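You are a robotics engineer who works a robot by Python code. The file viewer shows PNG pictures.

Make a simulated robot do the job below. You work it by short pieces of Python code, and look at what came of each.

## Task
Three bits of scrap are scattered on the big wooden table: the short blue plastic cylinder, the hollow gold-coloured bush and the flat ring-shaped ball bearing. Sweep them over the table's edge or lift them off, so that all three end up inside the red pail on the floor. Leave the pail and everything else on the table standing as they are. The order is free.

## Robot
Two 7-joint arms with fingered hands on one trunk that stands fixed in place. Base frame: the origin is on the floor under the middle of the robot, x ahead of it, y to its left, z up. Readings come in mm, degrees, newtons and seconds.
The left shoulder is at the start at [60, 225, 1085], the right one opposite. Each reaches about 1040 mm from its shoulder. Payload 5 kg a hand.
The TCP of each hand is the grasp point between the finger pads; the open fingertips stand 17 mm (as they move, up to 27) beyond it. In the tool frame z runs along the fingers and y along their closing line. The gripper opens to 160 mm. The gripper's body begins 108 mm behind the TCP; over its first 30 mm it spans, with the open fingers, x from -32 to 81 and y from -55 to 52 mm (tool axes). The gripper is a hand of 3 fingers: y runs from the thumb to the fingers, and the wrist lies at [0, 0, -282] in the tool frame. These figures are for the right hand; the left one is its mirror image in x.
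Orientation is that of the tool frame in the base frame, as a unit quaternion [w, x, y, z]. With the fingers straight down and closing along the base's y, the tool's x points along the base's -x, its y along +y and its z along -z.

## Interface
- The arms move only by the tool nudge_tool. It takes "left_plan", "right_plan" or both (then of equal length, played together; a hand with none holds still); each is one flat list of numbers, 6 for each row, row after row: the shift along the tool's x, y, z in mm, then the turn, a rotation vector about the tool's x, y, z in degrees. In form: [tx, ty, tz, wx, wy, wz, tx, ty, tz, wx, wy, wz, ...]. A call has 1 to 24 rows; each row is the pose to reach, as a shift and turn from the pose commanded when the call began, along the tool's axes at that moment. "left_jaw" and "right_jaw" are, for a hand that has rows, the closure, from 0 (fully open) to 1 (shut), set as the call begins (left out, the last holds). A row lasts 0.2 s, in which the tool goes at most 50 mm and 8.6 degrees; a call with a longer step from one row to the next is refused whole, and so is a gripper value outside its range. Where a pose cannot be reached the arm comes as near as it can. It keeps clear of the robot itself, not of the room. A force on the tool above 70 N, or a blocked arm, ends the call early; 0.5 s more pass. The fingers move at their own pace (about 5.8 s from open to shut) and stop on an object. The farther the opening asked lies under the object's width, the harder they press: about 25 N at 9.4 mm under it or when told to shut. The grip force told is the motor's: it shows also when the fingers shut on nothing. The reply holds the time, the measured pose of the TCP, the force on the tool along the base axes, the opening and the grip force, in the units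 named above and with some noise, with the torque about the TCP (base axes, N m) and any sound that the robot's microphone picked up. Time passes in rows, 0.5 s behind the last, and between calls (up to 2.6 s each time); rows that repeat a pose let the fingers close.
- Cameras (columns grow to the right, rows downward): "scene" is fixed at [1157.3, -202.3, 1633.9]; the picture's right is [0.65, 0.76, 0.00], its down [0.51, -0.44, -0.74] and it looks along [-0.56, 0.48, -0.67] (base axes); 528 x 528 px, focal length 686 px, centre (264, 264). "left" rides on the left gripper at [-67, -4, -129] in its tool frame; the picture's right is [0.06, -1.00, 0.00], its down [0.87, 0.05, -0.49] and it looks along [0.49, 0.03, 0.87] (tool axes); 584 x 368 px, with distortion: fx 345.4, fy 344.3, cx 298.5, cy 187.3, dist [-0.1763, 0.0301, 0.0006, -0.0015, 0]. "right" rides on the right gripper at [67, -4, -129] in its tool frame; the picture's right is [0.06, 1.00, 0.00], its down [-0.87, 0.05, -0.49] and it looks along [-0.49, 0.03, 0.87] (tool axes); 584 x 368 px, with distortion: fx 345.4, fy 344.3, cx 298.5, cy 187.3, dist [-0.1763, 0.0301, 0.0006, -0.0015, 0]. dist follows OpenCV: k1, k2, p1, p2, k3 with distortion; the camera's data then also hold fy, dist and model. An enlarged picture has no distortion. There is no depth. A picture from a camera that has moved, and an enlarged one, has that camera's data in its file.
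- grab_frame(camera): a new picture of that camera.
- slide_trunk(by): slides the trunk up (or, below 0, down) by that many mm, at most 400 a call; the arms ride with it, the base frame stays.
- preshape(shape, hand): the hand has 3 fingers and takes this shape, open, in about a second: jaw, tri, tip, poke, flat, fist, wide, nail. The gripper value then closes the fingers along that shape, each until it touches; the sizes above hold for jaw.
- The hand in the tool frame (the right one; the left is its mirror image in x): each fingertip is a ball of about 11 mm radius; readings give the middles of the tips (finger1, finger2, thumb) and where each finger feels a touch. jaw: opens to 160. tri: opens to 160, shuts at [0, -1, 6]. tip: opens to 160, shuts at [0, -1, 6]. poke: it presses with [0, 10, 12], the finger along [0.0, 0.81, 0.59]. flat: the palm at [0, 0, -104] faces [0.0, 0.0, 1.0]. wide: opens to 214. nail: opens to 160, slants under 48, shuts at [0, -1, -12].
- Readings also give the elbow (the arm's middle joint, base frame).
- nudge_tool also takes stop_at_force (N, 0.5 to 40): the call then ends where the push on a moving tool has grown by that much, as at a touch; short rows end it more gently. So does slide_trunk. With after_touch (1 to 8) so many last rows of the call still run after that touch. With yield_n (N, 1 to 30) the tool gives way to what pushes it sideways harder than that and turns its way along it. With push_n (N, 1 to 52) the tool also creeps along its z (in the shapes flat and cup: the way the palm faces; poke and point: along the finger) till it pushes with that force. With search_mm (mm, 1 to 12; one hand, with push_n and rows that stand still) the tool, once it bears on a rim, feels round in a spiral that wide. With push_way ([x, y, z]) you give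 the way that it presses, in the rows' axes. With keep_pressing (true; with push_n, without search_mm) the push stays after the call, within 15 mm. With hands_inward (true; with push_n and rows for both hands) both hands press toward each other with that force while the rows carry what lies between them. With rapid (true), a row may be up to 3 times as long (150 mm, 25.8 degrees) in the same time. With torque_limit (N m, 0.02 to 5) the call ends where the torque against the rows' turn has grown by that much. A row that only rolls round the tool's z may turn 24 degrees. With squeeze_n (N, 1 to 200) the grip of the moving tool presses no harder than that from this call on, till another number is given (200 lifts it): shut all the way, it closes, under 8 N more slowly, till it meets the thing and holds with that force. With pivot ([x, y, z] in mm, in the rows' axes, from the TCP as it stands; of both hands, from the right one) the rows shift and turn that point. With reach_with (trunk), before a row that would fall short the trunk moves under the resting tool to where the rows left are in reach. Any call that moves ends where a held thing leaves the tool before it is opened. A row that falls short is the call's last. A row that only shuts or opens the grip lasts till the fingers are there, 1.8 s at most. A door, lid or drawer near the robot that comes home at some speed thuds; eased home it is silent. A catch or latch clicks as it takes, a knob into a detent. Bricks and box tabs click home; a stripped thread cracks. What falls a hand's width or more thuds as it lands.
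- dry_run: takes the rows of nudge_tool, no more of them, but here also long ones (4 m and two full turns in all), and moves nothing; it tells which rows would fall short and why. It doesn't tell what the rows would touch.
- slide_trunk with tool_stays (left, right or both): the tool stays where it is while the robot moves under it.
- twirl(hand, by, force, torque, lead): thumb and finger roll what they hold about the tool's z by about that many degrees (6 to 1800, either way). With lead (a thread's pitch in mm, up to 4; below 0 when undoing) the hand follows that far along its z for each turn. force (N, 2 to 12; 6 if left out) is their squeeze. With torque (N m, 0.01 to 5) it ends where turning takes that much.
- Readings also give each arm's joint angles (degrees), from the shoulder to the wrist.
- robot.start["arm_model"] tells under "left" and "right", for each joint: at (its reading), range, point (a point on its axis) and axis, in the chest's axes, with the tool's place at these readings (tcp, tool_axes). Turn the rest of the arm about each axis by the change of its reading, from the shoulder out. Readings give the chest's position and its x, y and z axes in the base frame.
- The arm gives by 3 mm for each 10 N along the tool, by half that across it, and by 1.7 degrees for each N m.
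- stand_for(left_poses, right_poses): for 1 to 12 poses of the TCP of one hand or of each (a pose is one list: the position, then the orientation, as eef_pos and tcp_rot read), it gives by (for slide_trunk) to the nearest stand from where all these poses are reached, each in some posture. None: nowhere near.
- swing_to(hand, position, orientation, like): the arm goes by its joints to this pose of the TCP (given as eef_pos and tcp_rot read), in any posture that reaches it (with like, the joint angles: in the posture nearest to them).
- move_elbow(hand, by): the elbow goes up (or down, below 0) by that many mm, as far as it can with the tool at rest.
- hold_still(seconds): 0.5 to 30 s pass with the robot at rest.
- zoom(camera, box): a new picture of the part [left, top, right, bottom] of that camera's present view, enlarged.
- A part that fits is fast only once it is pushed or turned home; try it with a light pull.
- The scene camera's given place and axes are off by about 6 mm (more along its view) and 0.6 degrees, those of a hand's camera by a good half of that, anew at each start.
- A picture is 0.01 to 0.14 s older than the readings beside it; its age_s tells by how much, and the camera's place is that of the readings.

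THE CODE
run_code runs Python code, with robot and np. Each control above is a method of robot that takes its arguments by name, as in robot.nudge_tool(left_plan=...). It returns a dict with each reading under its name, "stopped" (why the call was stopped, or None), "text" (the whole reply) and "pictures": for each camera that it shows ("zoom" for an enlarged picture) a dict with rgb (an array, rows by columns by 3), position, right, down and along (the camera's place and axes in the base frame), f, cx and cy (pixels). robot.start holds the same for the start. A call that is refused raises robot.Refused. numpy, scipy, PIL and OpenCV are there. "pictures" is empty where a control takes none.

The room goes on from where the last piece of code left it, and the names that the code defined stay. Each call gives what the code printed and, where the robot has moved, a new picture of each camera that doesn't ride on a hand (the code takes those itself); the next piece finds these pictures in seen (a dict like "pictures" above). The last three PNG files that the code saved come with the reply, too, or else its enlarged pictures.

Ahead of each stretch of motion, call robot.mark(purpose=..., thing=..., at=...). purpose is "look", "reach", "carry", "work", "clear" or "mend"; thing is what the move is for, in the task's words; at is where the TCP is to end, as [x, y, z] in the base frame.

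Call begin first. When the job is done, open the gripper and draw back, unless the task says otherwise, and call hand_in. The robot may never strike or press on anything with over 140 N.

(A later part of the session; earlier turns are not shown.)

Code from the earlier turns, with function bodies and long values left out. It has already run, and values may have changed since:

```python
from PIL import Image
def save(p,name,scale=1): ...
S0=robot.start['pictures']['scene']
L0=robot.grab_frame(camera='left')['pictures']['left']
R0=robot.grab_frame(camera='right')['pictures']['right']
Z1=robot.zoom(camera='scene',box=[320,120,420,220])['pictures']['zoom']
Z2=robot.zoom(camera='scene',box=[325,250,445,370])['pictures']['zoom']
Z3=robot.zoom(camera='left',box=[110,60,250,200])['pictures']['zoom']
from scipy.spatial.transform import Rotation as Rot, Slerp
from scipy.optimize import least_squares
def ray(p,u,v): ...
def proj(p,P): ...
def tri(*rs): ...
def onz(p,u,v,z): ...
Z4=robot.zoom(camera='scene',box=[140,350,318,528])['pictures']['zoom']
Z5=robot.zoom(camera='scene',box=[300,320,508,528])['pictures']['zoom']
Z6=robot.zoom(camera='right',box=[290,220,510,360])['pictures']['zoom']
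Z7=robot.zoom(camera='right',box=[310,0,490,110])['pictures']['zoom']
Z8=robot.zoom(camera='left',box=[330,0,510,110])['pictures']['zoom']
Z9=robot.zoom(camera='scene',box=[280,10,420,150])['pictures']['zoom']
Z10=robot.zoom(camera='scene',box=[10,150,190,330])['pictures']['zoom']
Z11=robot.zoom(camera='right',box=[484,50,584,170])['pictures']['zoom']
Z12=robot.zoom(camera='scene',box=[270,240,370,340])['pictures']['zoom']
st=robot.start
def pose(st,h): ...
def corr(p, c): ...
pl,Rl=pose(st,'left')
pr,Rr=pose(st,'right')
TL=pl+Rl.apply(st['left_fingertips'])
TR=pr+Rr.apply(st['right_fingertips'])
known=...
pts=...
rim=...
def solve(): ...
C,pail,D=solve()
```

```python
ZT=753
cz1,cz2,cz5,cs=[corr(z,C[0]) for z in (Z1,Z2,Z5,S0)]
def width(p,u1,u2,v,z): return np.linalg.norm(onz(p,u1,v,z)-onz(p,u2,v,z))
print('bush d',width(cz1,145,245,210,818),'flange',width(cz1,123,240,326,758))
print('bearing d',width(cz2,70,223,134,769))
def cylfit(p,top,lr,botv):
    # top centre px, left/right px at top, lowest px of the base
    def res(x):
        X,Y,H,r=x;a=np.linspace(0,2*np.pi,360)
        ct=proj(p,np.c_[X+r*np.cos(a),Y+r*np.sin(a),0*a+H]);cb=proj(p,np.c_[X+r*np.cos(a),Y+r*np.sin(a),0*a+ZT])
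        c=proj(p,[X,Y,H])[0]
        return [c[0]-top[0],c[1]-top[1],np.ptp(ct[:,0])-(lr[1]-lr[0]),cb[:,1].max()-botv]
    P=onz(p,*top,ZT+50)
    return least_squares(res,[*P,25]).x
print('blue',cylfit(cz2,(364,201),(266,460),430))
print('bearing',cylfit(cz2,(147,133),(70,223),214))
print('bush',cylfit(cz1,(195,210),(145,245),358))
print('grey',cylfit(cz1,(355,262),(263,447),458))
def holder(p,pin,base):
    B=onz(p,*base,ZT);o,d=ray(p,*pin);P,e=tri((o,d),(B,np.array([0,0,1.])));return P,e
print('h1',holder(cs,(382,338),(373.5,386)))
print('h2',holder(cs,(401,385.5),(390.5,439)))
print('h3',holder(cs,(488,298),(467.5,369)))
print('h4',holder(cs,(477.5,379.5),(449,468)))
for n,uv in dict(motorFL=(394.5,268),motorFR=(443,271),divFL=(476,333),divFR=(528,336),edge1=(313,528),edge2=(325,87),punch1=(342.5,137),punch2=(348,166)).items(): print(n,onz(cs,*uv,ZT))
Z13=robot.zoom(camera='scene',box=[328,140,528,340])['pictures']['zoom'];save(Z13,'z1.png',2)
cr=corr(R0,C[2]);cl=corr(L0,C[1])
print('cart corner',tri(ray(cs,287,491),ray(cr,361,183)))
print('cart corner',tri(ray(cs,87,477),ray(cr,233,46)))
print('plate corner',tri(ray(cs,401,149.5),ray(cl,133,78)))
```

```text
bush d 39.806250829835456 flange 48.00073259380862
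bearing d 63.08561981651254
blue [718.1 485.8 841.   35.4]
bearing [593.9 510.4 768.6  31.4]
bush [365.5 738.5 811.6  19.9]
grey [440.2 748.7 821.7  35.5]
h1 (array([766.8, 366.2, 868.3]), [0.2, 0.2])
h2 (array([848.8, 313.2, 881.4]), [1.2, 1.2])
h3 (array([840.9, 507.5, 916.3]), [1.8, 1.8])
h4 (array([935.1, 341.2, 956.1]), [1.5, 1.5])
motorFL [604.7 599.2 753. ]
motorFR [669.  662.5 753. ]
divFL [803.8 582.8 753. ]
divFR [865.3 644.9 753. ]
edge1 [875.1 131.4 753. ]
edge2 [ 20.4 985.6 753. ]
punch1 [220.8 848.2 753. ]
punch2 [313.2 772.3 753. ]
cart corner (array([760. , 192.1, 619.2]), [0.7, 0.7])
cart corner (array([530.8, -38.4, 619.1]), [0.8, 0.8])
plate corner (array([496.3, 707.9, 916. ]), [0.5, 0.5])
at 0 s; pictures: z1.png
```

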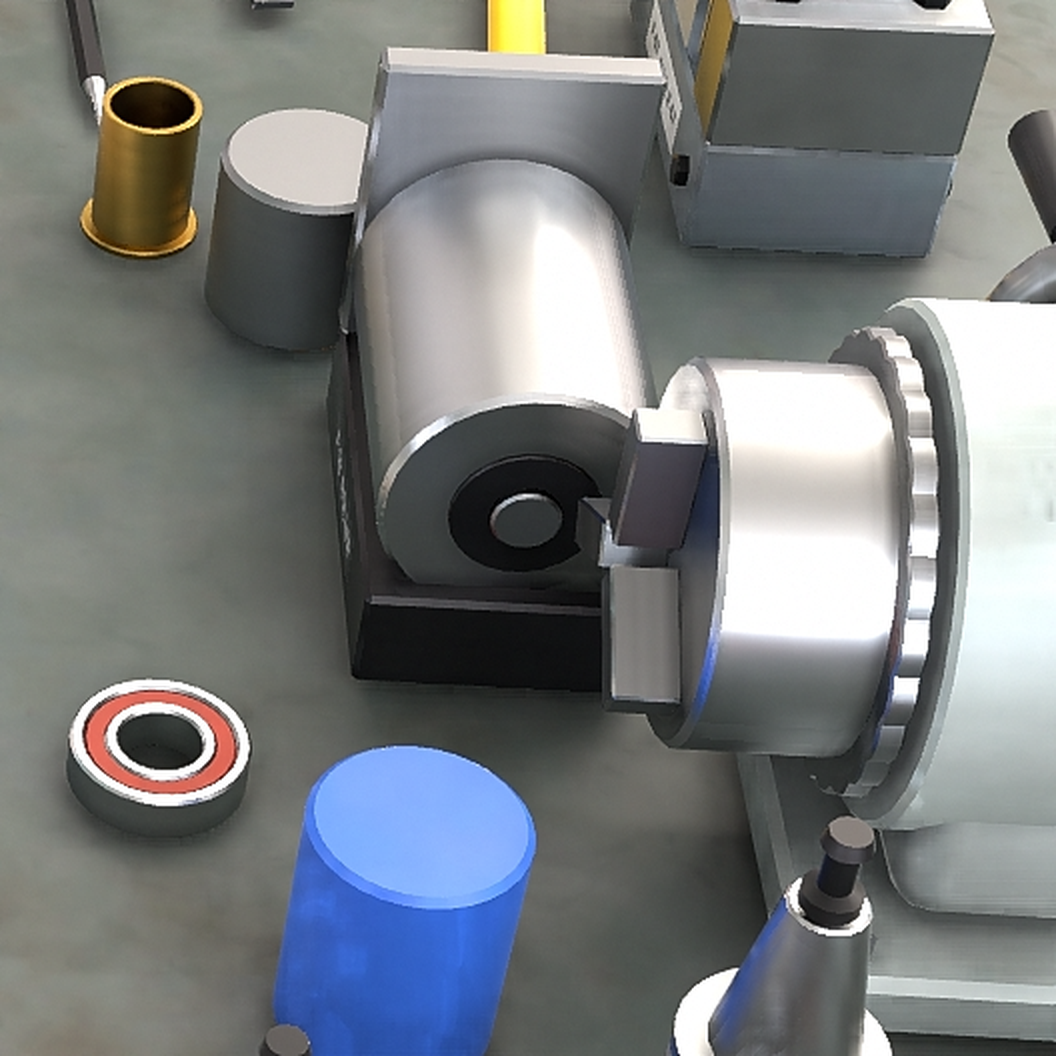

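```python
RD=Rot.from_quat([0,1,0,0])
e_=np.array([1,-1,0])/2**.5;n_=np.array([1,1,0])/2**.5;UP=np.array([0,0,1.])
def ori(yaw,tilt=0):
    # tilt>0: fingers lean toward the camera side (wrist leans away from it)
    return Rot.from_euler('z',yaw,degrees=True)*Rot.from_euler('y',-tilt,degrees=True)*RD
print(ori(45,20).as_matrix().round(2).tolist())
cmd=[pl.copy(),Rl]
def bez(P,m=300):
    P=np.array(P,float);t=np.linspace(0,1,m)[:,None,None];Q=np.repeat(P[None],m,0)
    while Q.shape[1]>1: Q=Q[:,:-1]*(1-t)+Q[:,1:]*t
    return Q[:,0]
def sample(curve,R0,R1,n=None,vmax=42,rwin=(0,1),ramp=0.25):
    s=np.r_[0,np.cumsum(np.linalg.norm(np.diff(curve,axis=0),axis=1))]
    ang=np.degrees((R0.inv()*R1).magnitude())
    if n is None: n=int(np.ceil(max(s[-1]/vmax,ang/7.5/(rwin[1]-rwin[0]),1)/(1-ramp)))
    t=(np.arange(n)+.5)/n;v=np.minimum(1,np.minimum(t,1-t)/ramp);u=np.cumsum(v)/v.sum()
    sl=Slerp([0,1],Rot.concatenate([R0,R1]))
    return [(np.array([np.interp(k*s[-1],s,curve[:,i]) for i in range(3)]),sl(np.clip((k-rwin[0])/(rwin[1]-rwin[0]),0,1))) for k in u]
def rows(poses,base=None):
    p0,R0=base or cmd;out=[]
    for p,R in poses: out+=list(R0.inv().apply(p-p0))+list(np.degrees((R0.inv()*R).as_rotvec()))
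    return [float(x) for x in out]
def show(r):
    print('\n'.join(l for l in r['text'].split('\n') if not l.startswith('right_') and not l.startswith('chest axes')));print('stopped:',r['stopped'])
def run(poses,**kw):
    global last
    r=robot.nudge_tool(left_plan=rows(poses),**kw);last=r
    if r['stopped']: cmd[:]=pose(r,'left')
    else: cmd[:]=[poses[-1][0].copy(),poses[-1][1]]
    show(r);return r
def quat(R): q=R.as_quat();return [q[3],q[0],q[1],q[2]]
A=np.array
seq=[(A([369,735,870.]),ori(8)),(A([369,735,790.]),ori(8)),(A([369,735,880.]),ori(8)),(A([400,400,850.]),ori(20)),(A([468,284,600.]),ori(30)),(A([468,284,280.]),ori(30)),(A([468,300,830.]),ori(45)),(A([594,510,860.]),ori(45)),(A([594,510,770.]),ori(45)),(A([594,510,900.]),ori(45)),(A([718,486,920.]),ori(45,20)),(A([718,486,815.]),ori(45,20))]
print(robot.dry_run(left_plan=rows(seq))['text'])
```

```text
[[-0.66, -0.71, 0.24], [-0.66, 0.71, 0.24], [-0.34, -0.0, -0.94]]
every row is in reach
left fingertips at the last pose, as now bent (base frame): [[665.0, 561.0, 815.0], [645.0, 541.0, 805.0], [784.0, 421.0, 811.0]]
at 0 s; pictures: scene
```

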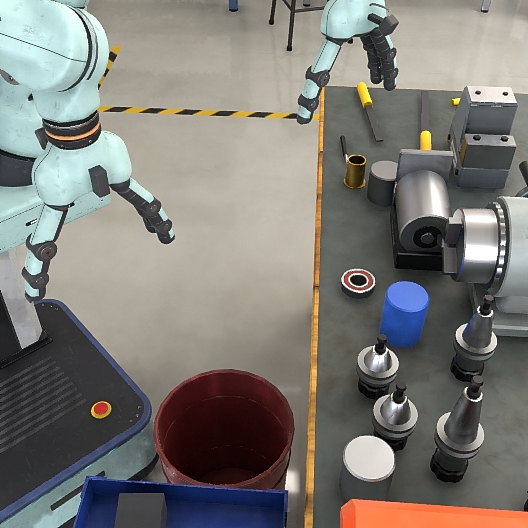

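```python
robot.mark(purpose='reach',thing='hollow gold-coloured bush',at=[369,735,795])
P=sample(bez([cmd[0],[375,725,1040],[369,735,980],[369,735,872]]),cmd[1],ori(8),n=13)
r=run(P,left_jaw=0.56)
L1=robot.grab_frame(camera='left')['pictures']['left'];save(L1,'l.png',2)
```

```text
time: 3.2
left_eef_pos: [368.3, 735.1, 871.2]
left_tcp_rot: [-0.001, -0.07, 0.998, -0.003]
left_contact_force: [0.2, 0.0, 0.3]
left_moment: [-0.02, -0.01, 0.01]
left_gripper_width: 70.5
left_gripper_force: 0.0
left_shape: jaw
left_fingertips: [[-15.4, 46.3, 5.8], [14.9, 45.7, 5.3], [-1.2, -47.4, 5.3]]
left_joint angles: [45.1, 26.7, -15.3, 87.3, -20.4, 58.5, 27.0]
left_elbow: [205.6, 491.0, 1350.1]
left joints allow a turn about the tool's z of: [220.0, -250.0]
trunk travel left (down, up): [-473.0, 117.0]
chest position: [-0.3, -0.5, 1085.0]
stopped: None
at 3 s; pictures: scene, l.png
```

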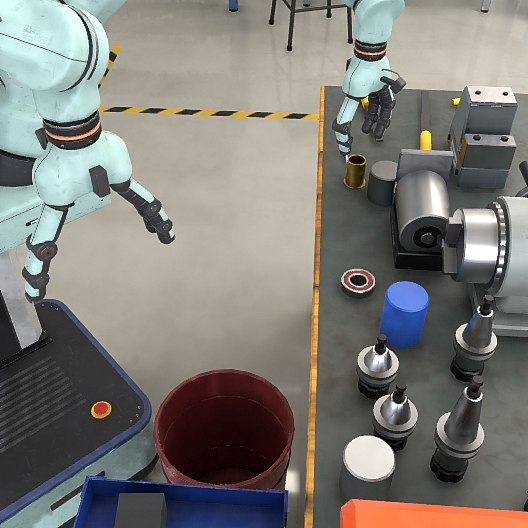

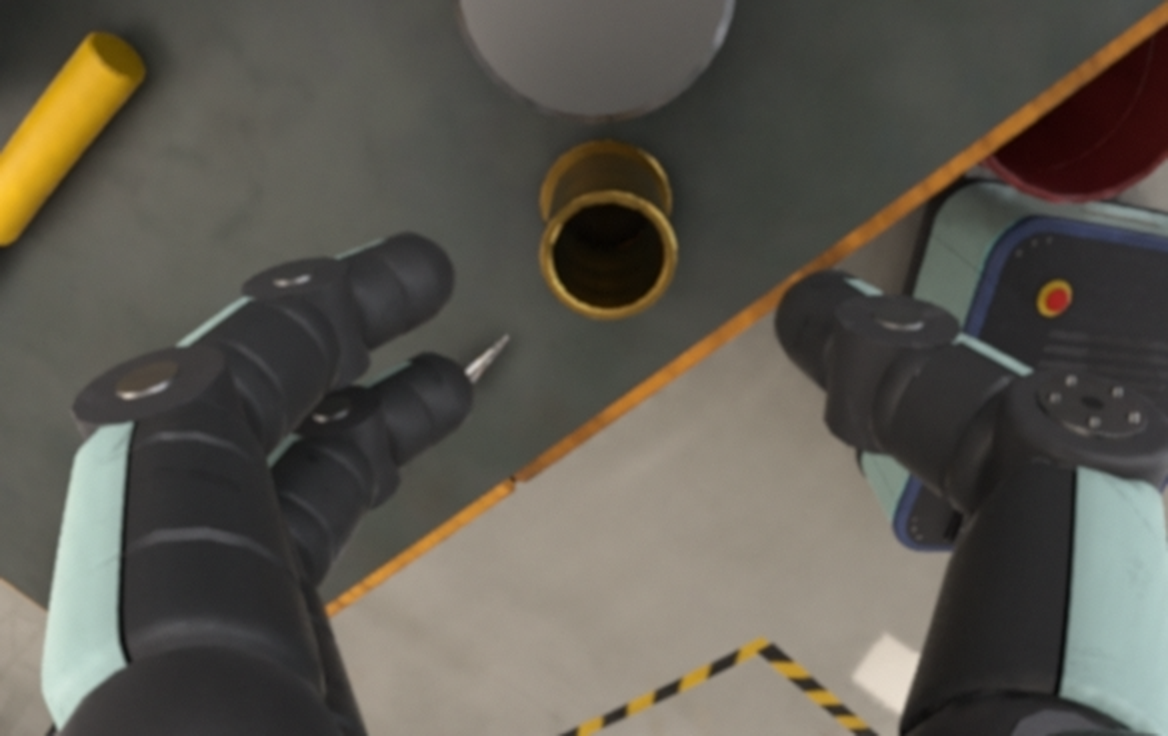

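```python
pts['bush'].append((1,L1,(304.3,127.5)))
pts['flange'].append((1,L1,(303,100.5)))
pts['seam2'].append((1,L1,(256,238.5)))
pts['estop'].append((1,L1,(528.3,149.3)))
C,pail,D=solve()
c1=corr(L1,C[1])
print('grey edge',onz(c1,300,60,D['grey'][2]),'punch tip',onz(c1,254,167.5,757))
Z=robot.zoom(camera='scene',box=[315,70,445,200])['pictures']['zoom'];save(Z,'z1.png',2)
p,R=pose(last,'left');print(proj(corr(Z,C[0]),p+R.apply(last['left_fingertips']))*2)
print(proj(c1,p+R.apply(last['left_fingertips']))*2)
```

```text
11.653160936237878
[[-0.7  -0.11 -0.33  2.79  1.12 -1.88]
 [-0.2  -0.16 -0.3  -1.91  0.17 -3.96]
 [-0.29 -0.19  0.02 -1.21  0.32  2.56]]
pail [467.4 282.9 388.3 149.9]
seam1 [545.4 458.2 750.8]
bearing [594.6 508.6 769.8]
bush [369.7 733.3 815.2]
flange [369.7 733.4 759.1]
grey [446.  741.1 828.1]
grey2 [876.9 227.9 827.5]
pin2 [848.9 311.3 883. ]
estop [172.5 134.  262.4]
seam2 [235.  766.7 751. ]
grey edge [409.5 739.5 828.1] punch tip [311.6 768.2 757. ]
[[516.3 510.1]
 [418.3 467.1]
 [254.1 637.2]]
[[391.5 284.7]
 [418.5 402.3]
 [815.2 321.9]]
at 3 s; pictures: z1.png
```

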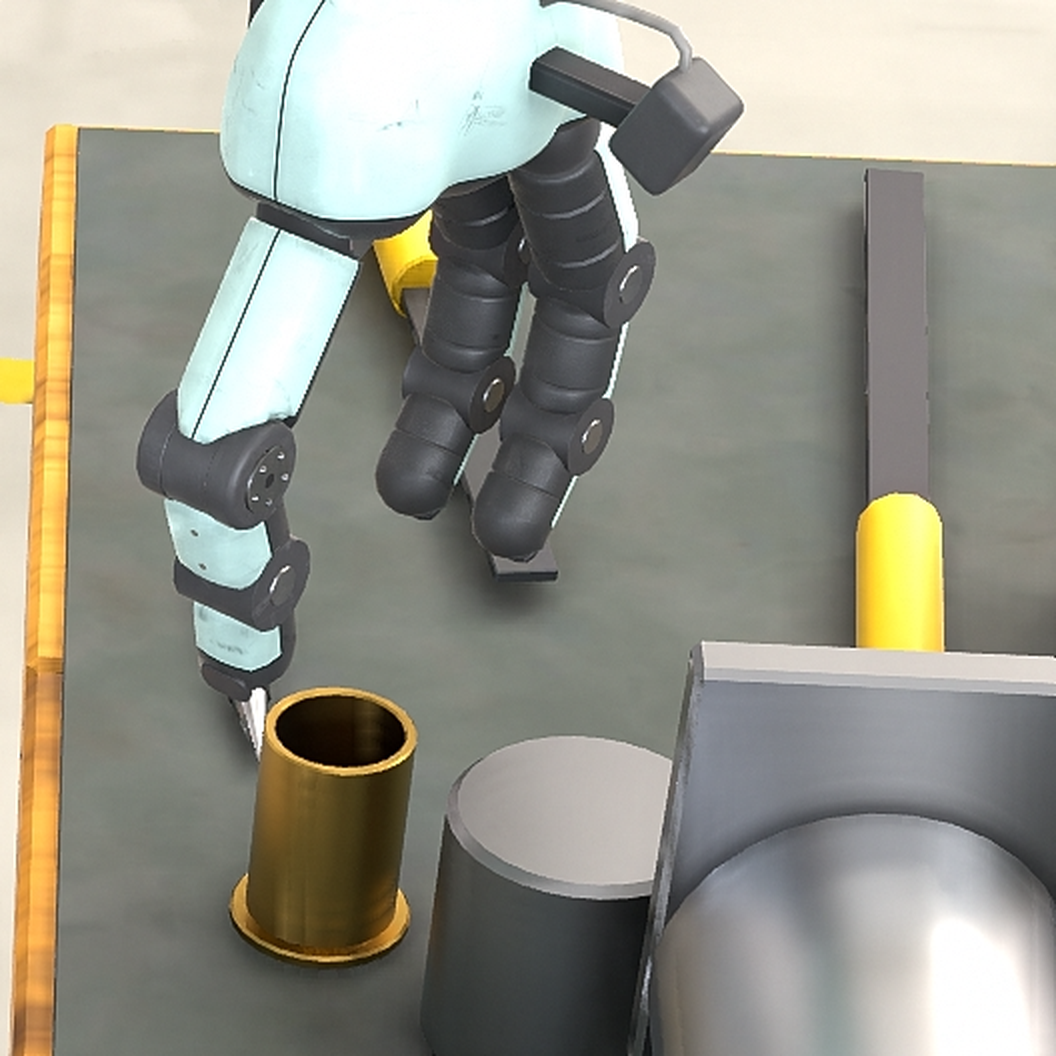

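```python
tgt=A([370,731.5,797.])
P=sample(bez([cmd[0],tgt]),cmd[1],ori(8),n=5)
r=run(P)
if not r['stopped']:
    r=run([tuple(cmd)]*1,left_jaw=1.0,squeeze_n=15)
L2=robot.grab_frame(camera='left')['pictures']['left'];save(L2,'l.png',2)
Z=robot.zoom(camera='scene',box=[315,80,445,210])['pictures']['zoom'];save(Z,'z1.png',1)
```

```text
time: 4.7
left_eef_pos: [369.9, 731.5, 797.3]
left_tcp_rot: [-0.001, -0.069, 0.998, -0.002]
left_contact_force: [-0.4, 0.0, -0.9]
left_moment: [-0.01, -0.02, -0.03]
left_gripper_width: 70.5
left_gripper_force: 0.1
left_shape: jaw
left_fingertips: [[-15.4, 46.3, 5.8], [14.9, 45.7, 5.3], [-1.2, -47.4, 5.3]]
left_joint angles: [48.3, 32.9, -12.8, 88.9, -18.0, 49.1, 30.3]
left_elbow: [217.5, 514.8, 1318.3]
left joints allow a turn about the tool's z of: [230.0, -240.0]
trunk travel left (down, up): [-473.0, 117.0]
chest position: [-0.4, -0.4, 1084.5]
stopped: None
time: 10.3
left_eef_pos: [369.8, 731.1, 797.3]
left_tcp_rot: [-0.001, -0.069, 0.998, -0.002]
left_contact_force: [-1.0, 0.1, 0.1]
left_mean force: [-0.07, 0.24, 0.03]
left_moment: [0.0, 0.01, 0.0]
left_gripper_width: 5.1
left_gripper_force: 0.0
left_shape: jaw
left_fingertips: [[-15.1, 7.0, 5.5], [15.0, 28.2, 5.2], [0.0, -6.4, 4.6]]
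left_joint angles: [48.2, 32.8, -12.9, 89.0, -18.0, 49.0, 30.4]
left_elbow: [219.1, 515.2, 1316.7]
left joints allow a turn about the tool's z of: [230.0, -240.0]
trunk travel left (down, up): [-473.0, 117.0]
chest position: [-0.3, -0.5, 1084.5]
stopped: None
at 10 s; pictures: scene, l.png, z1.png
```

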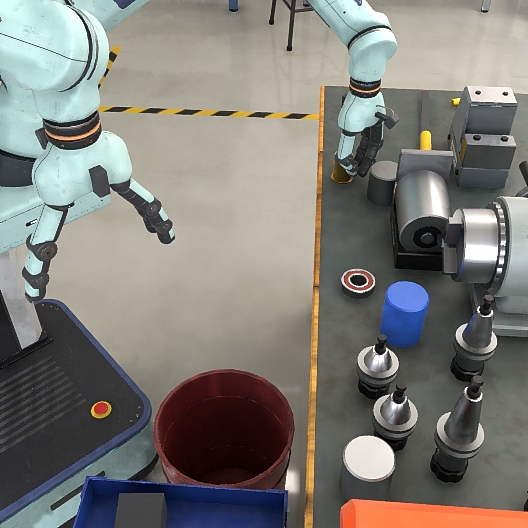

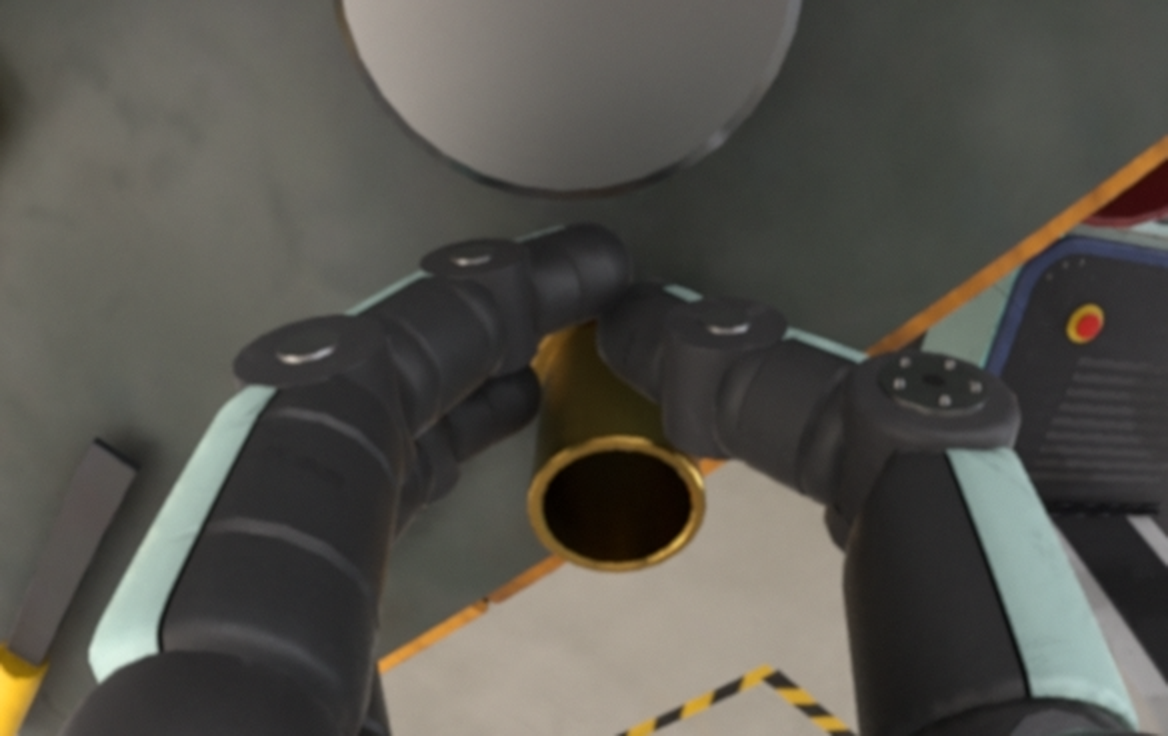

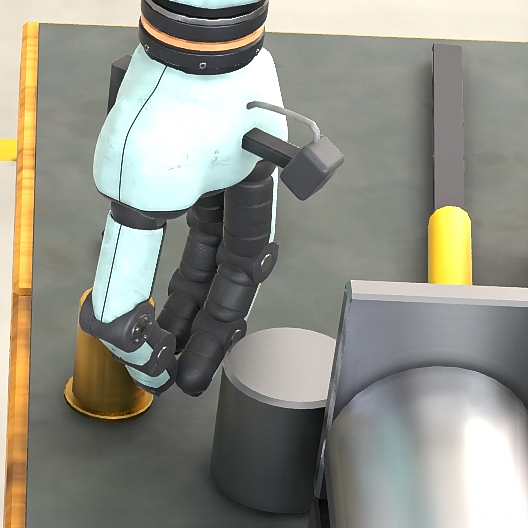

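```python
g=robot.zoom(camera='left',box=[210,90,410,300]);print(g['text']);Zb=g['pictures']['zoom'];save(Zb,'z1.png',2)
p,R=pose(last,'left')
for nm,cam in (('raw',L2),('corr',corr(L2,C[1]))):
    U=[(264,252),(352.7,249),(308.5,217.5),(308.5,286)]
    Q=A([onz(cam,*u,815.2) for u in U]);print(nm,Q,R.inv().apply(Q-p))
    print('grey edge',onz(cam,287,98,828))
print(tri(ray(corr(L2,C[1]),243,300),ray(corr(L1,C[1]),256,238.5),ray(corr(L0,C[1]),186,220)))
Zs=robot.zoom(camera='scene',box=[315,120,403,208])['pictures']['zoom'];save(Zs,'z2.png',2)
print(last.keys())
```

```text
1.70 times; it has an f, cx and cy of its own
raw [[340.3 742.6 815.2]
 [344.5 705.4 815.2]
 [359.3 725.5 815.2]
 [321.5 721.9 815.2]] [[ 27.7  15.4 -17.9]
 [ 28.6 -22.1 -17.8]
 [ 11.2  -4.2 -17.9]
 [ 49.1  -2.5 -17.8]]
grey edge [409.7 736.8 828. ]
corr [[338.1 745.1 815.2]
 [342.8 706.7 815.2]
 [358.  727.5 815.2]
 [318.8 723.7 815.2]] [[ 29.5  18.2 -17.9]
 [ 30.1 -20.6 -17.8]
 [ 12.2  -2.  -17.9]
 [ 51.6  -0.4 -17.8]]
grey edge [410.  739.3 828. ]
(array([237.4, 764.6, 755. ]), [1.3, 1.0, 0.6])
dict_keys(['stopped', 'text', 'time', 'left_eef_pos', 'left_tcp_rot', 'left_contact_force', 'left_mean force', 'left_moment', 'left_gripper_width', 'left_gripper_force', 'left_shape', 'left_fingertips', 'left_joint angles', 'left_elbow', 'right_eef_pos', 'right_tcp_rot', 'right_contact_force', 'right_mean force', 'right_moment', 'right_gripper_width', 'right_gripper_force', 'right_shape', 'right_fingertips', 'right_joint angles', 'right_elbow', "left joints allow a turn about the tool's z of", 'trunk travel left (down, up)', 'chest position', 'chest axes', 'pictures'])
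at 10 s; pictures: z1.png, z2.png
```

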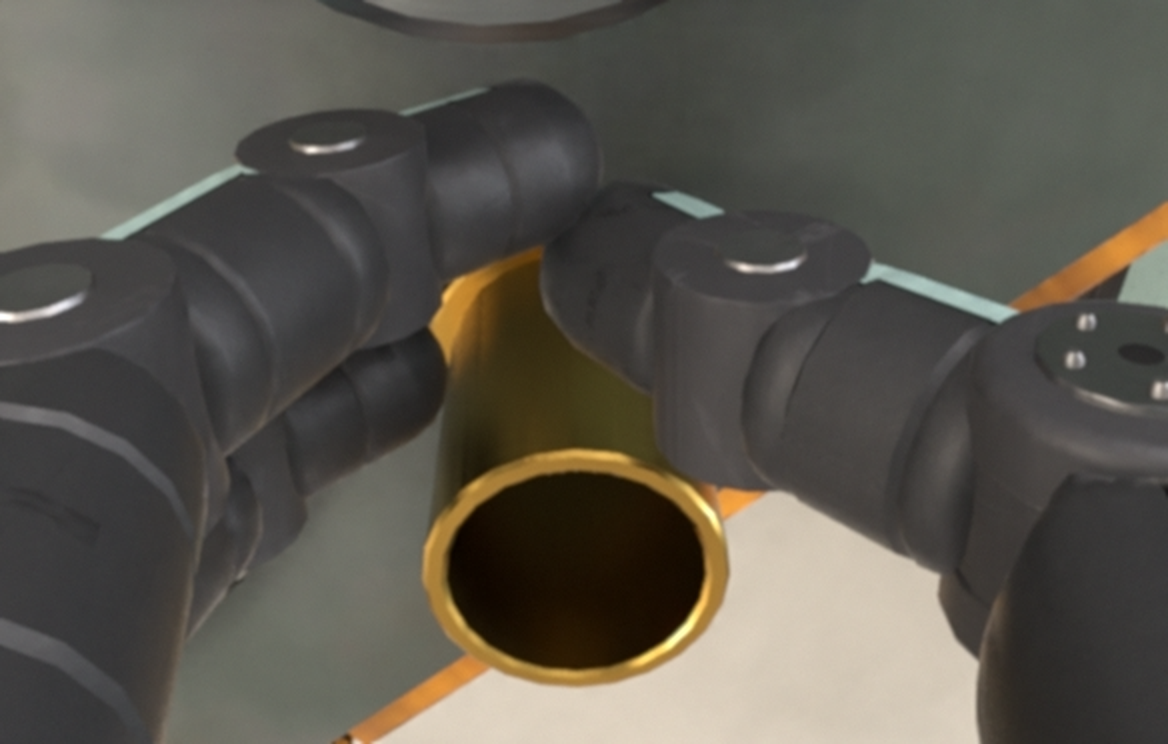

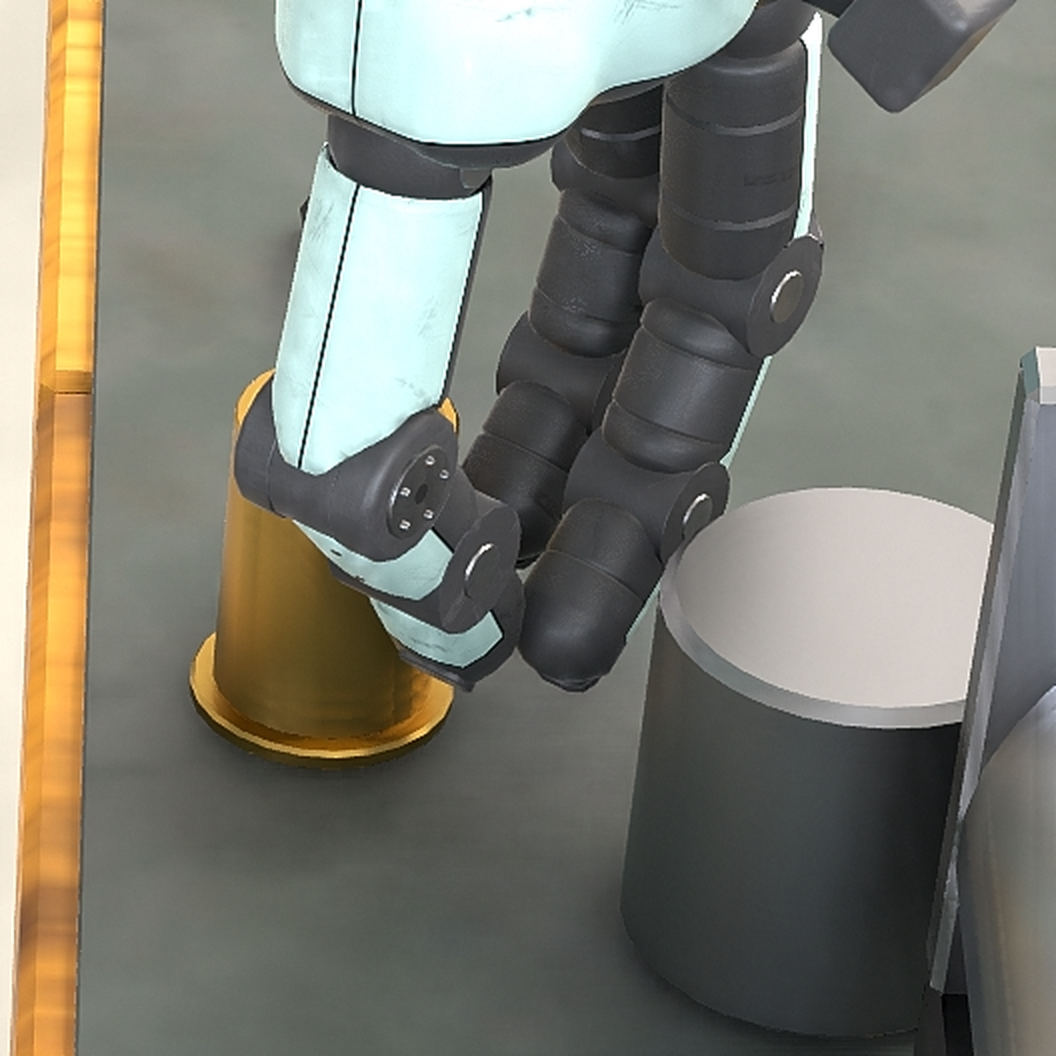

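```python
T=p+R.apply(last['left_fingertips'])
from PIL import ImageDraw
def overlay(cam,balls,name,sc=2,curves=()):
    im=Image.fromarray(cam['rgb']);im=im.resize((im.width*sc,im.height*sc),Image.LANCZOS);d=ImageDraw.Draw(im)
    a=np.linspace(0,2*np.pi,60)
    for P,rad in balls:
        w=P-cam['position'];w/=np.linalg.norm(w);u=np.cross(w,cam['down']);u/=np.linalg.norm(u);v=np.cross(w,u)
        q=proj(cam,P+rad*(np.outer(np.cos(a),u)+np.outer(np.sin(a),v)))*sc;d.line([tuple(x) for x in q],fill=(0,255,0))
    for cv in curves:
        q=proj(cam,cv)*sc;d.line([tuple(x) for x in q],fill=(255,0,255))
    im.save(name)
def circ(x,y,z,r):
    a=np.linspace(0,2*np.pi,60);return np.c_[x+r*np.cos(a),y+r*np.sin(a),0*a+z]
overlay(corr(Zb,C[1]),list(zip(T,(11,11,12))),'z1.png',curves=[circ(338.5,725.7,815.2,19.7)])
overlay(corr(Zs,C[0]),list(zip(T,(11,11,12))),'z2.png',curves=[circ(338.5,725.7,815.2,19.7),circ(338.5,725.7,758,24)])
```

```text
at 10 s; pictures: z1.png, z2.png
```

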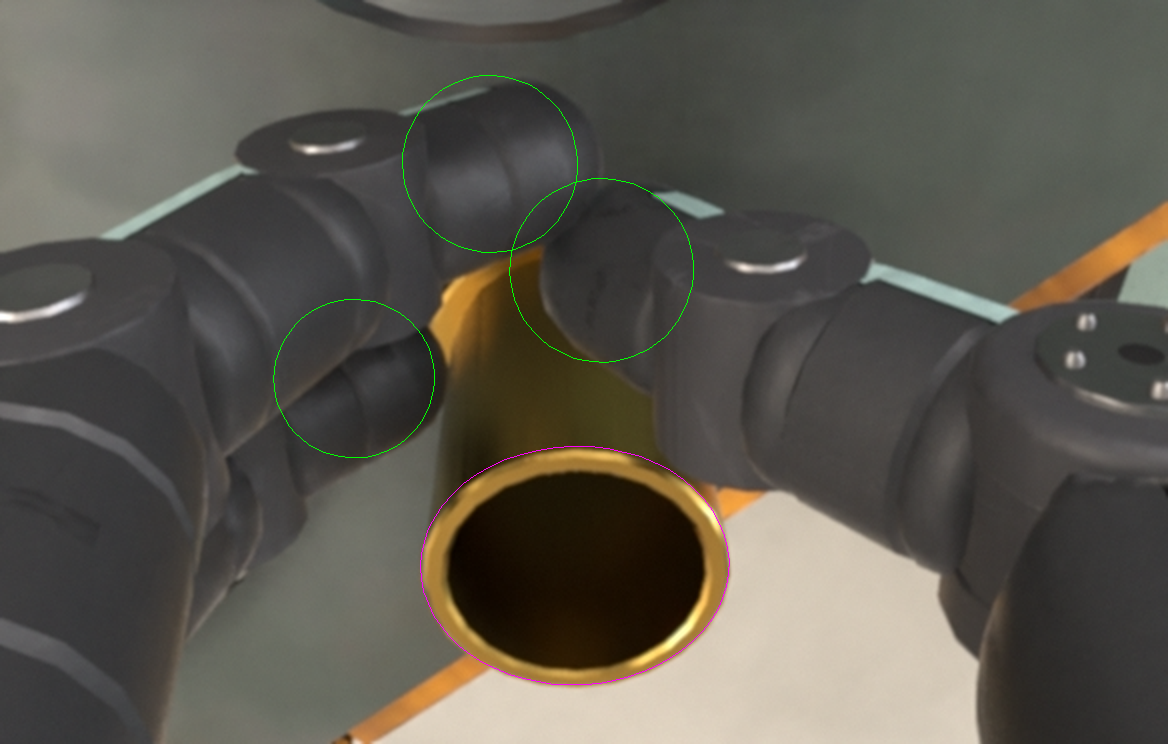

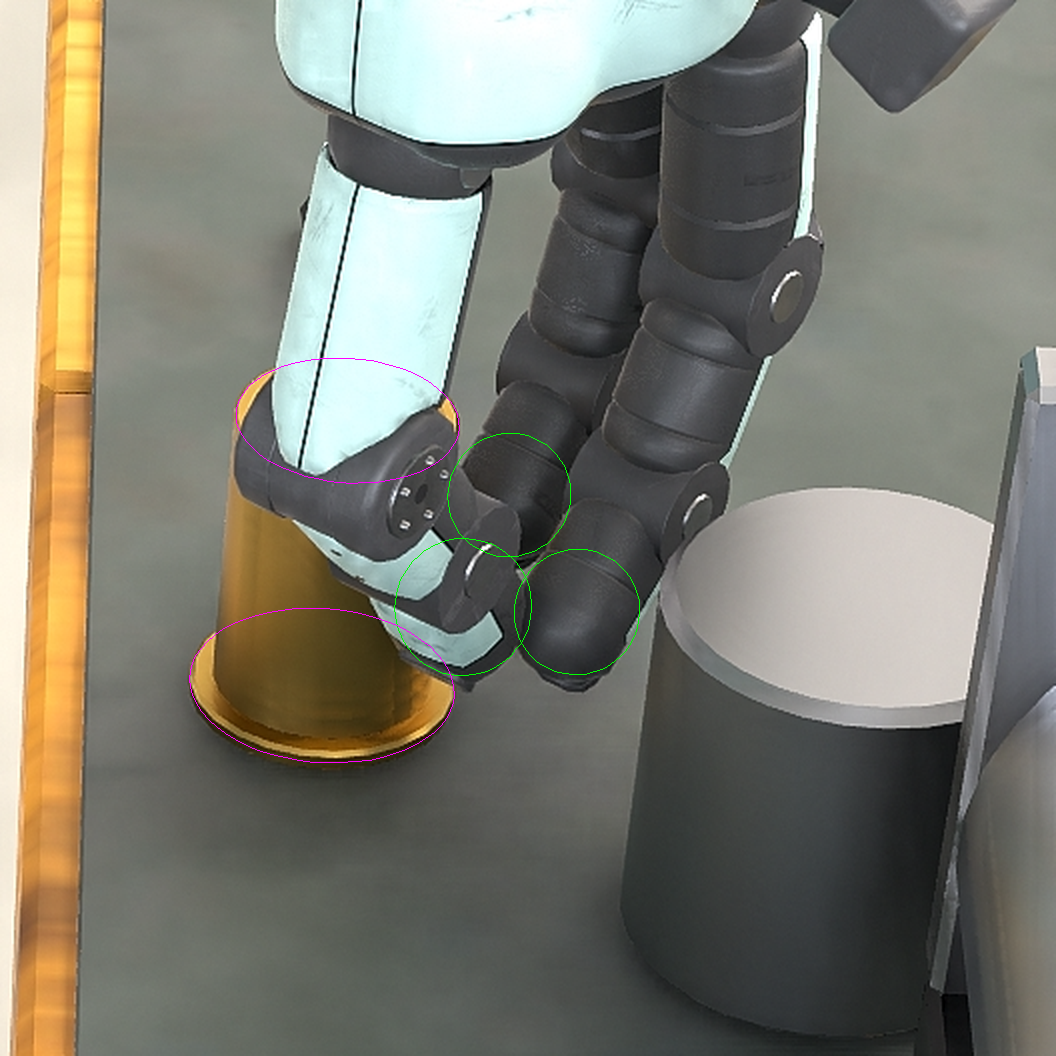

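```python
for k in range(3):
    known+=[(1,Zb,T[0],(257,84)),(1,Zb,T[1],(183,190)),(1,Zb,T[2],(317,137))]
known+=[(0,Zs,T[0],(289,309))]
pts['bushB']=[(1,Zb,(287.5,279)),(0,Zs,(173.5,210.5))]
Cold=C.copy();C,pail,D=solve()
cb=corr(Zb,C[1])
def circfit(cam,U,z):
    Q=A([onz(cam,*u,z) for u in U])[:,:2]
    return least_squares(lambda x:np.linalg.norm(Q-x[:2],axis=1)-x[2],[*Q.mean(0),20]).x
b=circfit(cb,A([(423,565),(729,565),(578,448),(575,685)])/2,D['bush'][2]);print(b,R.inv().apply(A([*b[:2],797])-p))
```

```text
16.60289893849153
[[-0.77 -0.05 -0.36  2.13  0.   -2.47]
 [-0.21 -0.07 -0.34 -4.95  0.02 -2.11]
 [-0.28 -0.16 -0.02 -1.05 -0.35  2.74]]
pail [466.7 284.2 384.5 150.4]
seam1 [544.7 460.4 748.3]
bearing [594.  510.5 767.9]
bush [368.4 736.  812.9]
flange [368.5 736.  756.6]
grey [445.  743.8 825.8]
grey2 [877.  228.8 826.2]
pin2 [848.9 312.4 881.9]
estop [171.8 134.6 259.5]
seam2 [233.6 769.2 748.5]
bushB [337.7 728.3 812.1]
[336.8 728.2  19.7] [33.   1.7  0.4]
at 10 s; pictures: none, as the robot has not moved
```

```python
tgt=A([337,728.2,795])-ori(8).apply([-1,1.2,0])
robot.mark(purpose='mend',thing='hollow gold-coloured bush',at=[float(x) for x in tgt])
r=run([tuple(cmd)],left_jaw=0.64)
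if r['left_gripper_width']>50:
    r=run(sample(bez([cmd[0],tgt]),cmd[1],ori(8),n=4))
Zb2=robot.zoom(camera='left',box=[180,90,430,270])['pictures']['zoom']
p,R=pose(last,'left');T=p+R.apply(last['left_fingertips'])
overlay(corr(Zb2,C[1]),list(zip(T,(11,11,12))),'z1.png',curves=[circ(337,728.2,812.9,19.7),circ(337,728.2,789.5,19.7)])
```

```text
time: 11.6
left_eef_pos: [369.8, 731.2, 797.3]
left_tcp_rot: [-0.001, -0.069, 0.998, -0.002]
left_contact_force: [0.0, 0.4, -0.1]
left_mean force: [-0.1, 0.14, 0.18]
left_moment: [-0.01, -0.01, -0.01]
left_gripper_width: 56.8
left_gripper_force: 0.1
left_shape: jaw
left_fingertips: [[-14.9, 39.2, 6.2], [15.2, 38.4, 7.5], [0.0, -40.8, 5.6]]
left_joint angles: [48.2, 32.8, -12.9, 89.0, -18.0, 49.0, 30.4]
left_elbow: [219.1, 515.2, 1316.7]
left joints allow a turn about the tool's z of: [230.0, -240.0]
trunk travel left (down, up): [-473.0, 117.0]
chest position: [-0.3, -0.5, 1084.5]
stopped: None
time: 12.9
left_eef_pos: [335.4, 725.8, 795.7]
left_tcp_rot: [-0.001, -0.069, 0.998, -0.002]
left_contact_force: [0.4, 0.0, -0.1]
left_moment: [-0.03, 0.02, -0.01]
left_gripper_width: 56.9
left_gripper_force: 0.0
left_shape: jaw
left_fingertips: [[-14.9, 39.2, 6.2], [15.2, 38.4, 7.5], [0.0, -40.8, 5.6]]
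left_joint angles: [50.6, 30.3, -12.9, 94.0, -16.7, 45.3, 28.7]
left_elbow: [202.2, 513.0, 1328.6]
left joints allow a turn about the tool's z of: [230.0, -250.0]
trunk travel left (down, up): [-473.0, 117.0]
chest position: [-0.2, -0.4, 1084.5]
stopped: None
at 13 s; pictures: scene, z1.png
```

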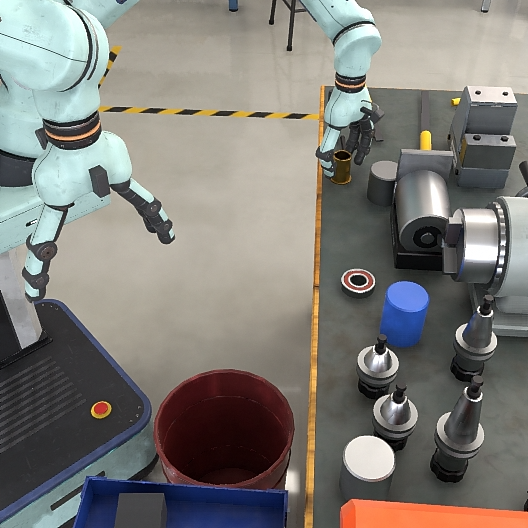

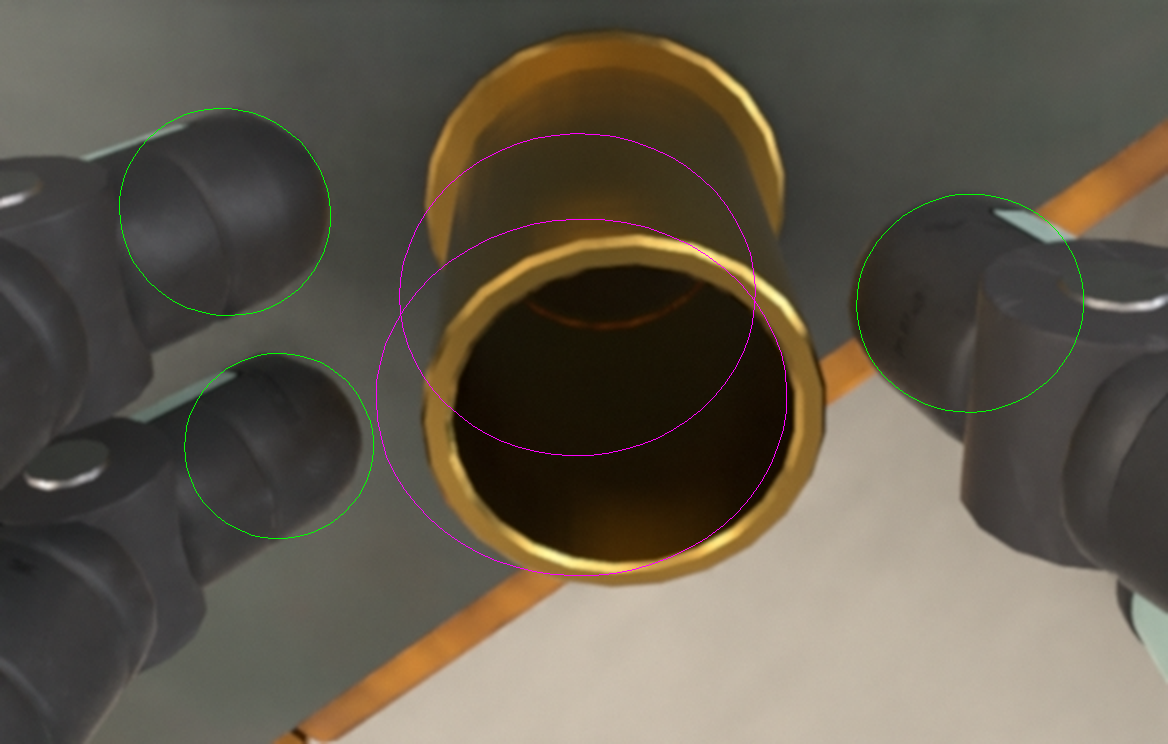

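```python
cb=corr(Zb2,C[1])
U=A([(423,410),(826,405),(630,235),(622,586),(480,291),(775,289)])/2
for z in (809,811,813):
    b=circfit(cb,U,z);print(z,b,R.inv().apply(A([*b[:2],789.5])-p))
for z in (753,756):
    f=circfit(cb,A([(426,205),(784,190),(610,30),(480,78),(735,80)])/2,z);print(z,f)
Zs2=robot.zoom(camera='scene',box=[305,120,393,208])['pictures']['zoom']
b=circfit(cb,U,811)
overlay(corr(Zs2,C[0]),list(zip(T,(11,11,12))),'z2.png',curves=[circ(*b[:2],811,19.7),circ(*b[:2],755,24)])
```

```text
809 [333.7 723.5  20.2] [ 2.  -2.   6.2]
811 [334.8 723.7  19.9] [ 0.8 -1.9  6.2]
813 [336.  724.   19.5] [-0.4 -1.9  6.2]
753 [334.3 723.8  24.2]
756 [335.5 724.   23.8]
at 13 s; pictures: z2.png
```

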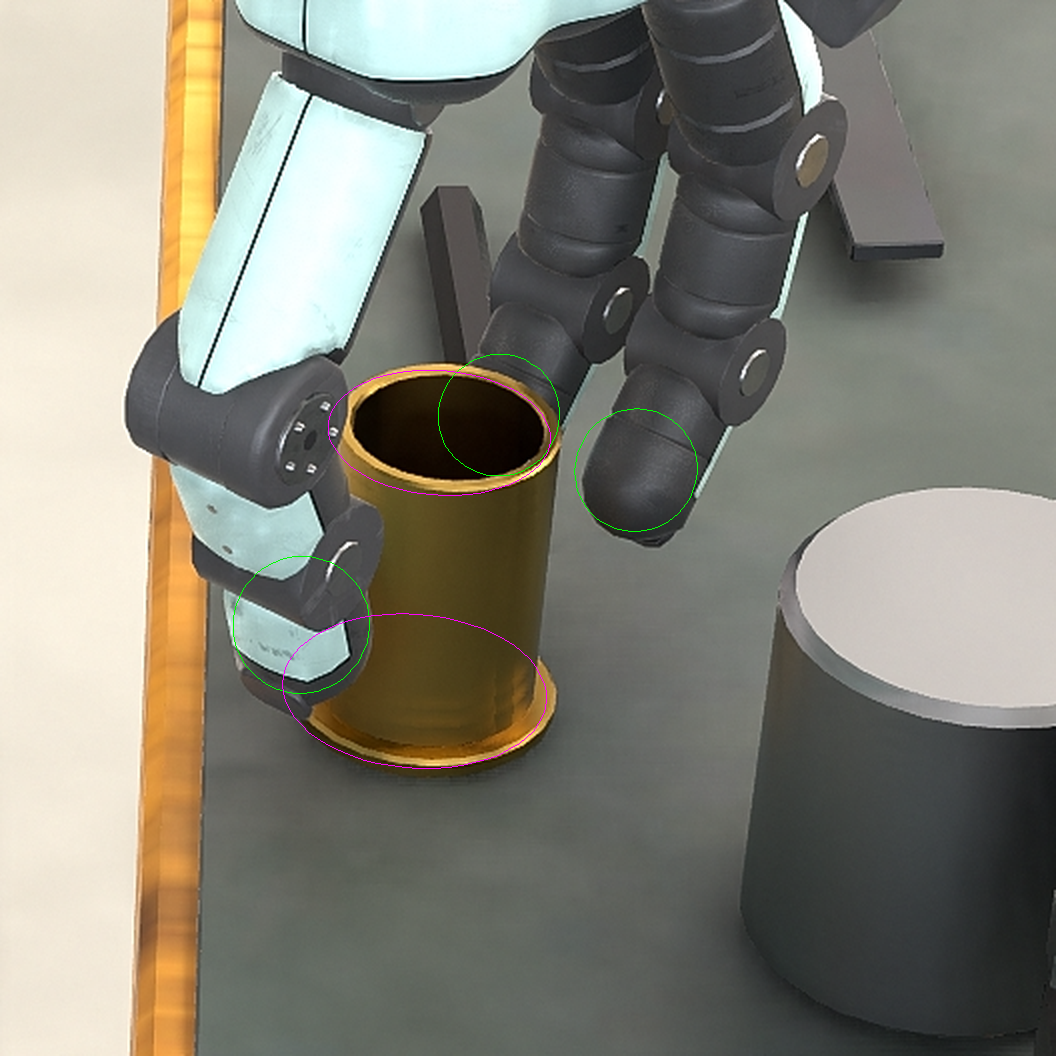

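```python
tgt=cmd[0]+ori(8).apply([0,-2.8,0])
r=run([(tgt,ori(8))]*6,left_jaw=0.81)
Zb3=robot.zoom(camera='left',box=[180,90,430,270])['pictures']['zoom'];save(Zb3,'z1.png',2)
```

```text
time: 14.7
left_eef_pos: [337.1, 723.2, 794.6]
left_tcp_rot: [-0.001, -0.07, 0.998, -0.002]
left_contact_force: [0.3, 0.2, -1.2]
left_mean force: [-0.12, -0.45, 0.05]
left_moment: [0.03, -0.02, -0.03]
left_gripper_width: 32.5
left_gripper_force: 10.7
left_shape: jaw
left_fingertips: [[-15.5, 26.6, 6.3], [14.9, 26.4, 6.1], [-0.4, -26.4, 4.0]]
left_touch: [[-11.2, 18.4, 6.1], [10.9, 17.4, 6.2], [-0.5, -17.8, 4.1]]
left_joint angles: [50.2, 30.2, -13.1, 94.4, -16.7, 45.0, 29.1]
left_elbow: [202.5, 508.8, 1328.1]
left joints allow a turn about the tool's z of: [230.0, -250.0]
trunk travel left (down, up): [-473.0, 117.0]
chest position: [-0.3, -0.5, 1084.5]
stopped: None
at 15 s; pictures: scene, z1.png
```

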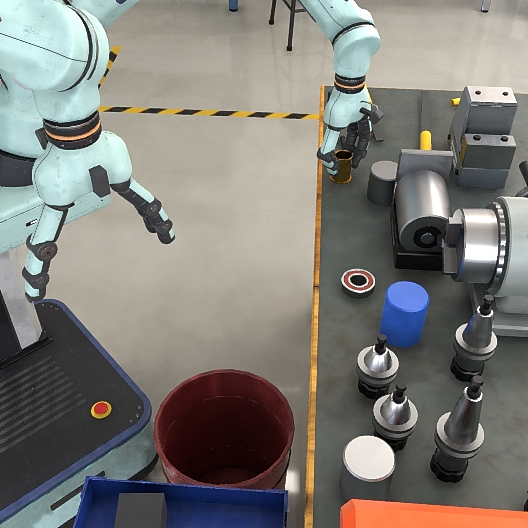

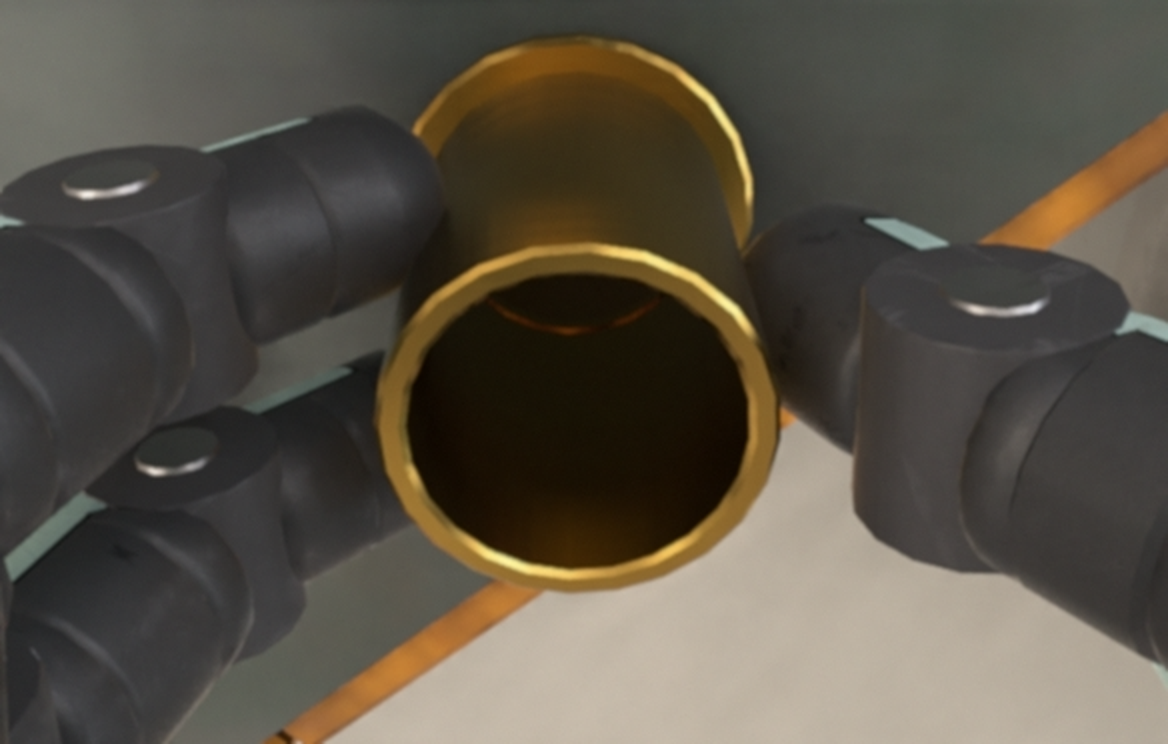

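```python
PX,PY=467,284
robot.mark(purpose='carry',thing='hollow gold-coloured bush',at=[PX,PY,270])
r=run(sample(bez([cmd[0],cmd[0]+[0,0,40]]),cmd[1],ori(8),n=4))
if not r['stopped'] and r['left_gripper_force']>6 and r['left_gripper_width']>31:
    P=sample(bez([cmd[0],[335,600,865],[380,380,880],[PX,PY,780],[PX,PY,520]]),cmd[1],ori(25),n=20)
    r=run(P)
L3=robot.grab_frame(camera='left')['pictures']['left'];save(L3,'l.png',2)
```

```text
time: 16.0
left_eef_pos: [335.8, 722.8, 835.3]
left_tcp_rot: [-0.001, -0.069, 0.998, -0.002]
left_contact_force: [0.0, -0.3, 0.6]
left_moment: [-0.01, 0.01, 0.05]
left_gripper_width: 29.9
left_gripper_force: 0.1
left_shape: jaw
left_fingertips: [[-14.9, 24.7, 6.0], [14.4, 25.2, 5.6], [0.0, -26.4, 5.2]]
left_joint angles: [48.7, 26.3, -13.8, 94.3, -18.5, 50.0, 28.0]
left_elbow: [192.3, 498.1, 1350.7]
left joints allow a turn about the tool's z of: [220.0, -250.0]
trunk travel left (down, up): [-473.0, 117.0]
chest position: [-0.3, -0.4, 1084.5]
stopped in row 4 (left hand): the held thing left the tool; the commanded pose is now the measured one
stopped: stopped in row 4 (left hand): the held thing left the tool; the commanded pose is now the measured one
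at 16 s; pictures: scene, l.png
```

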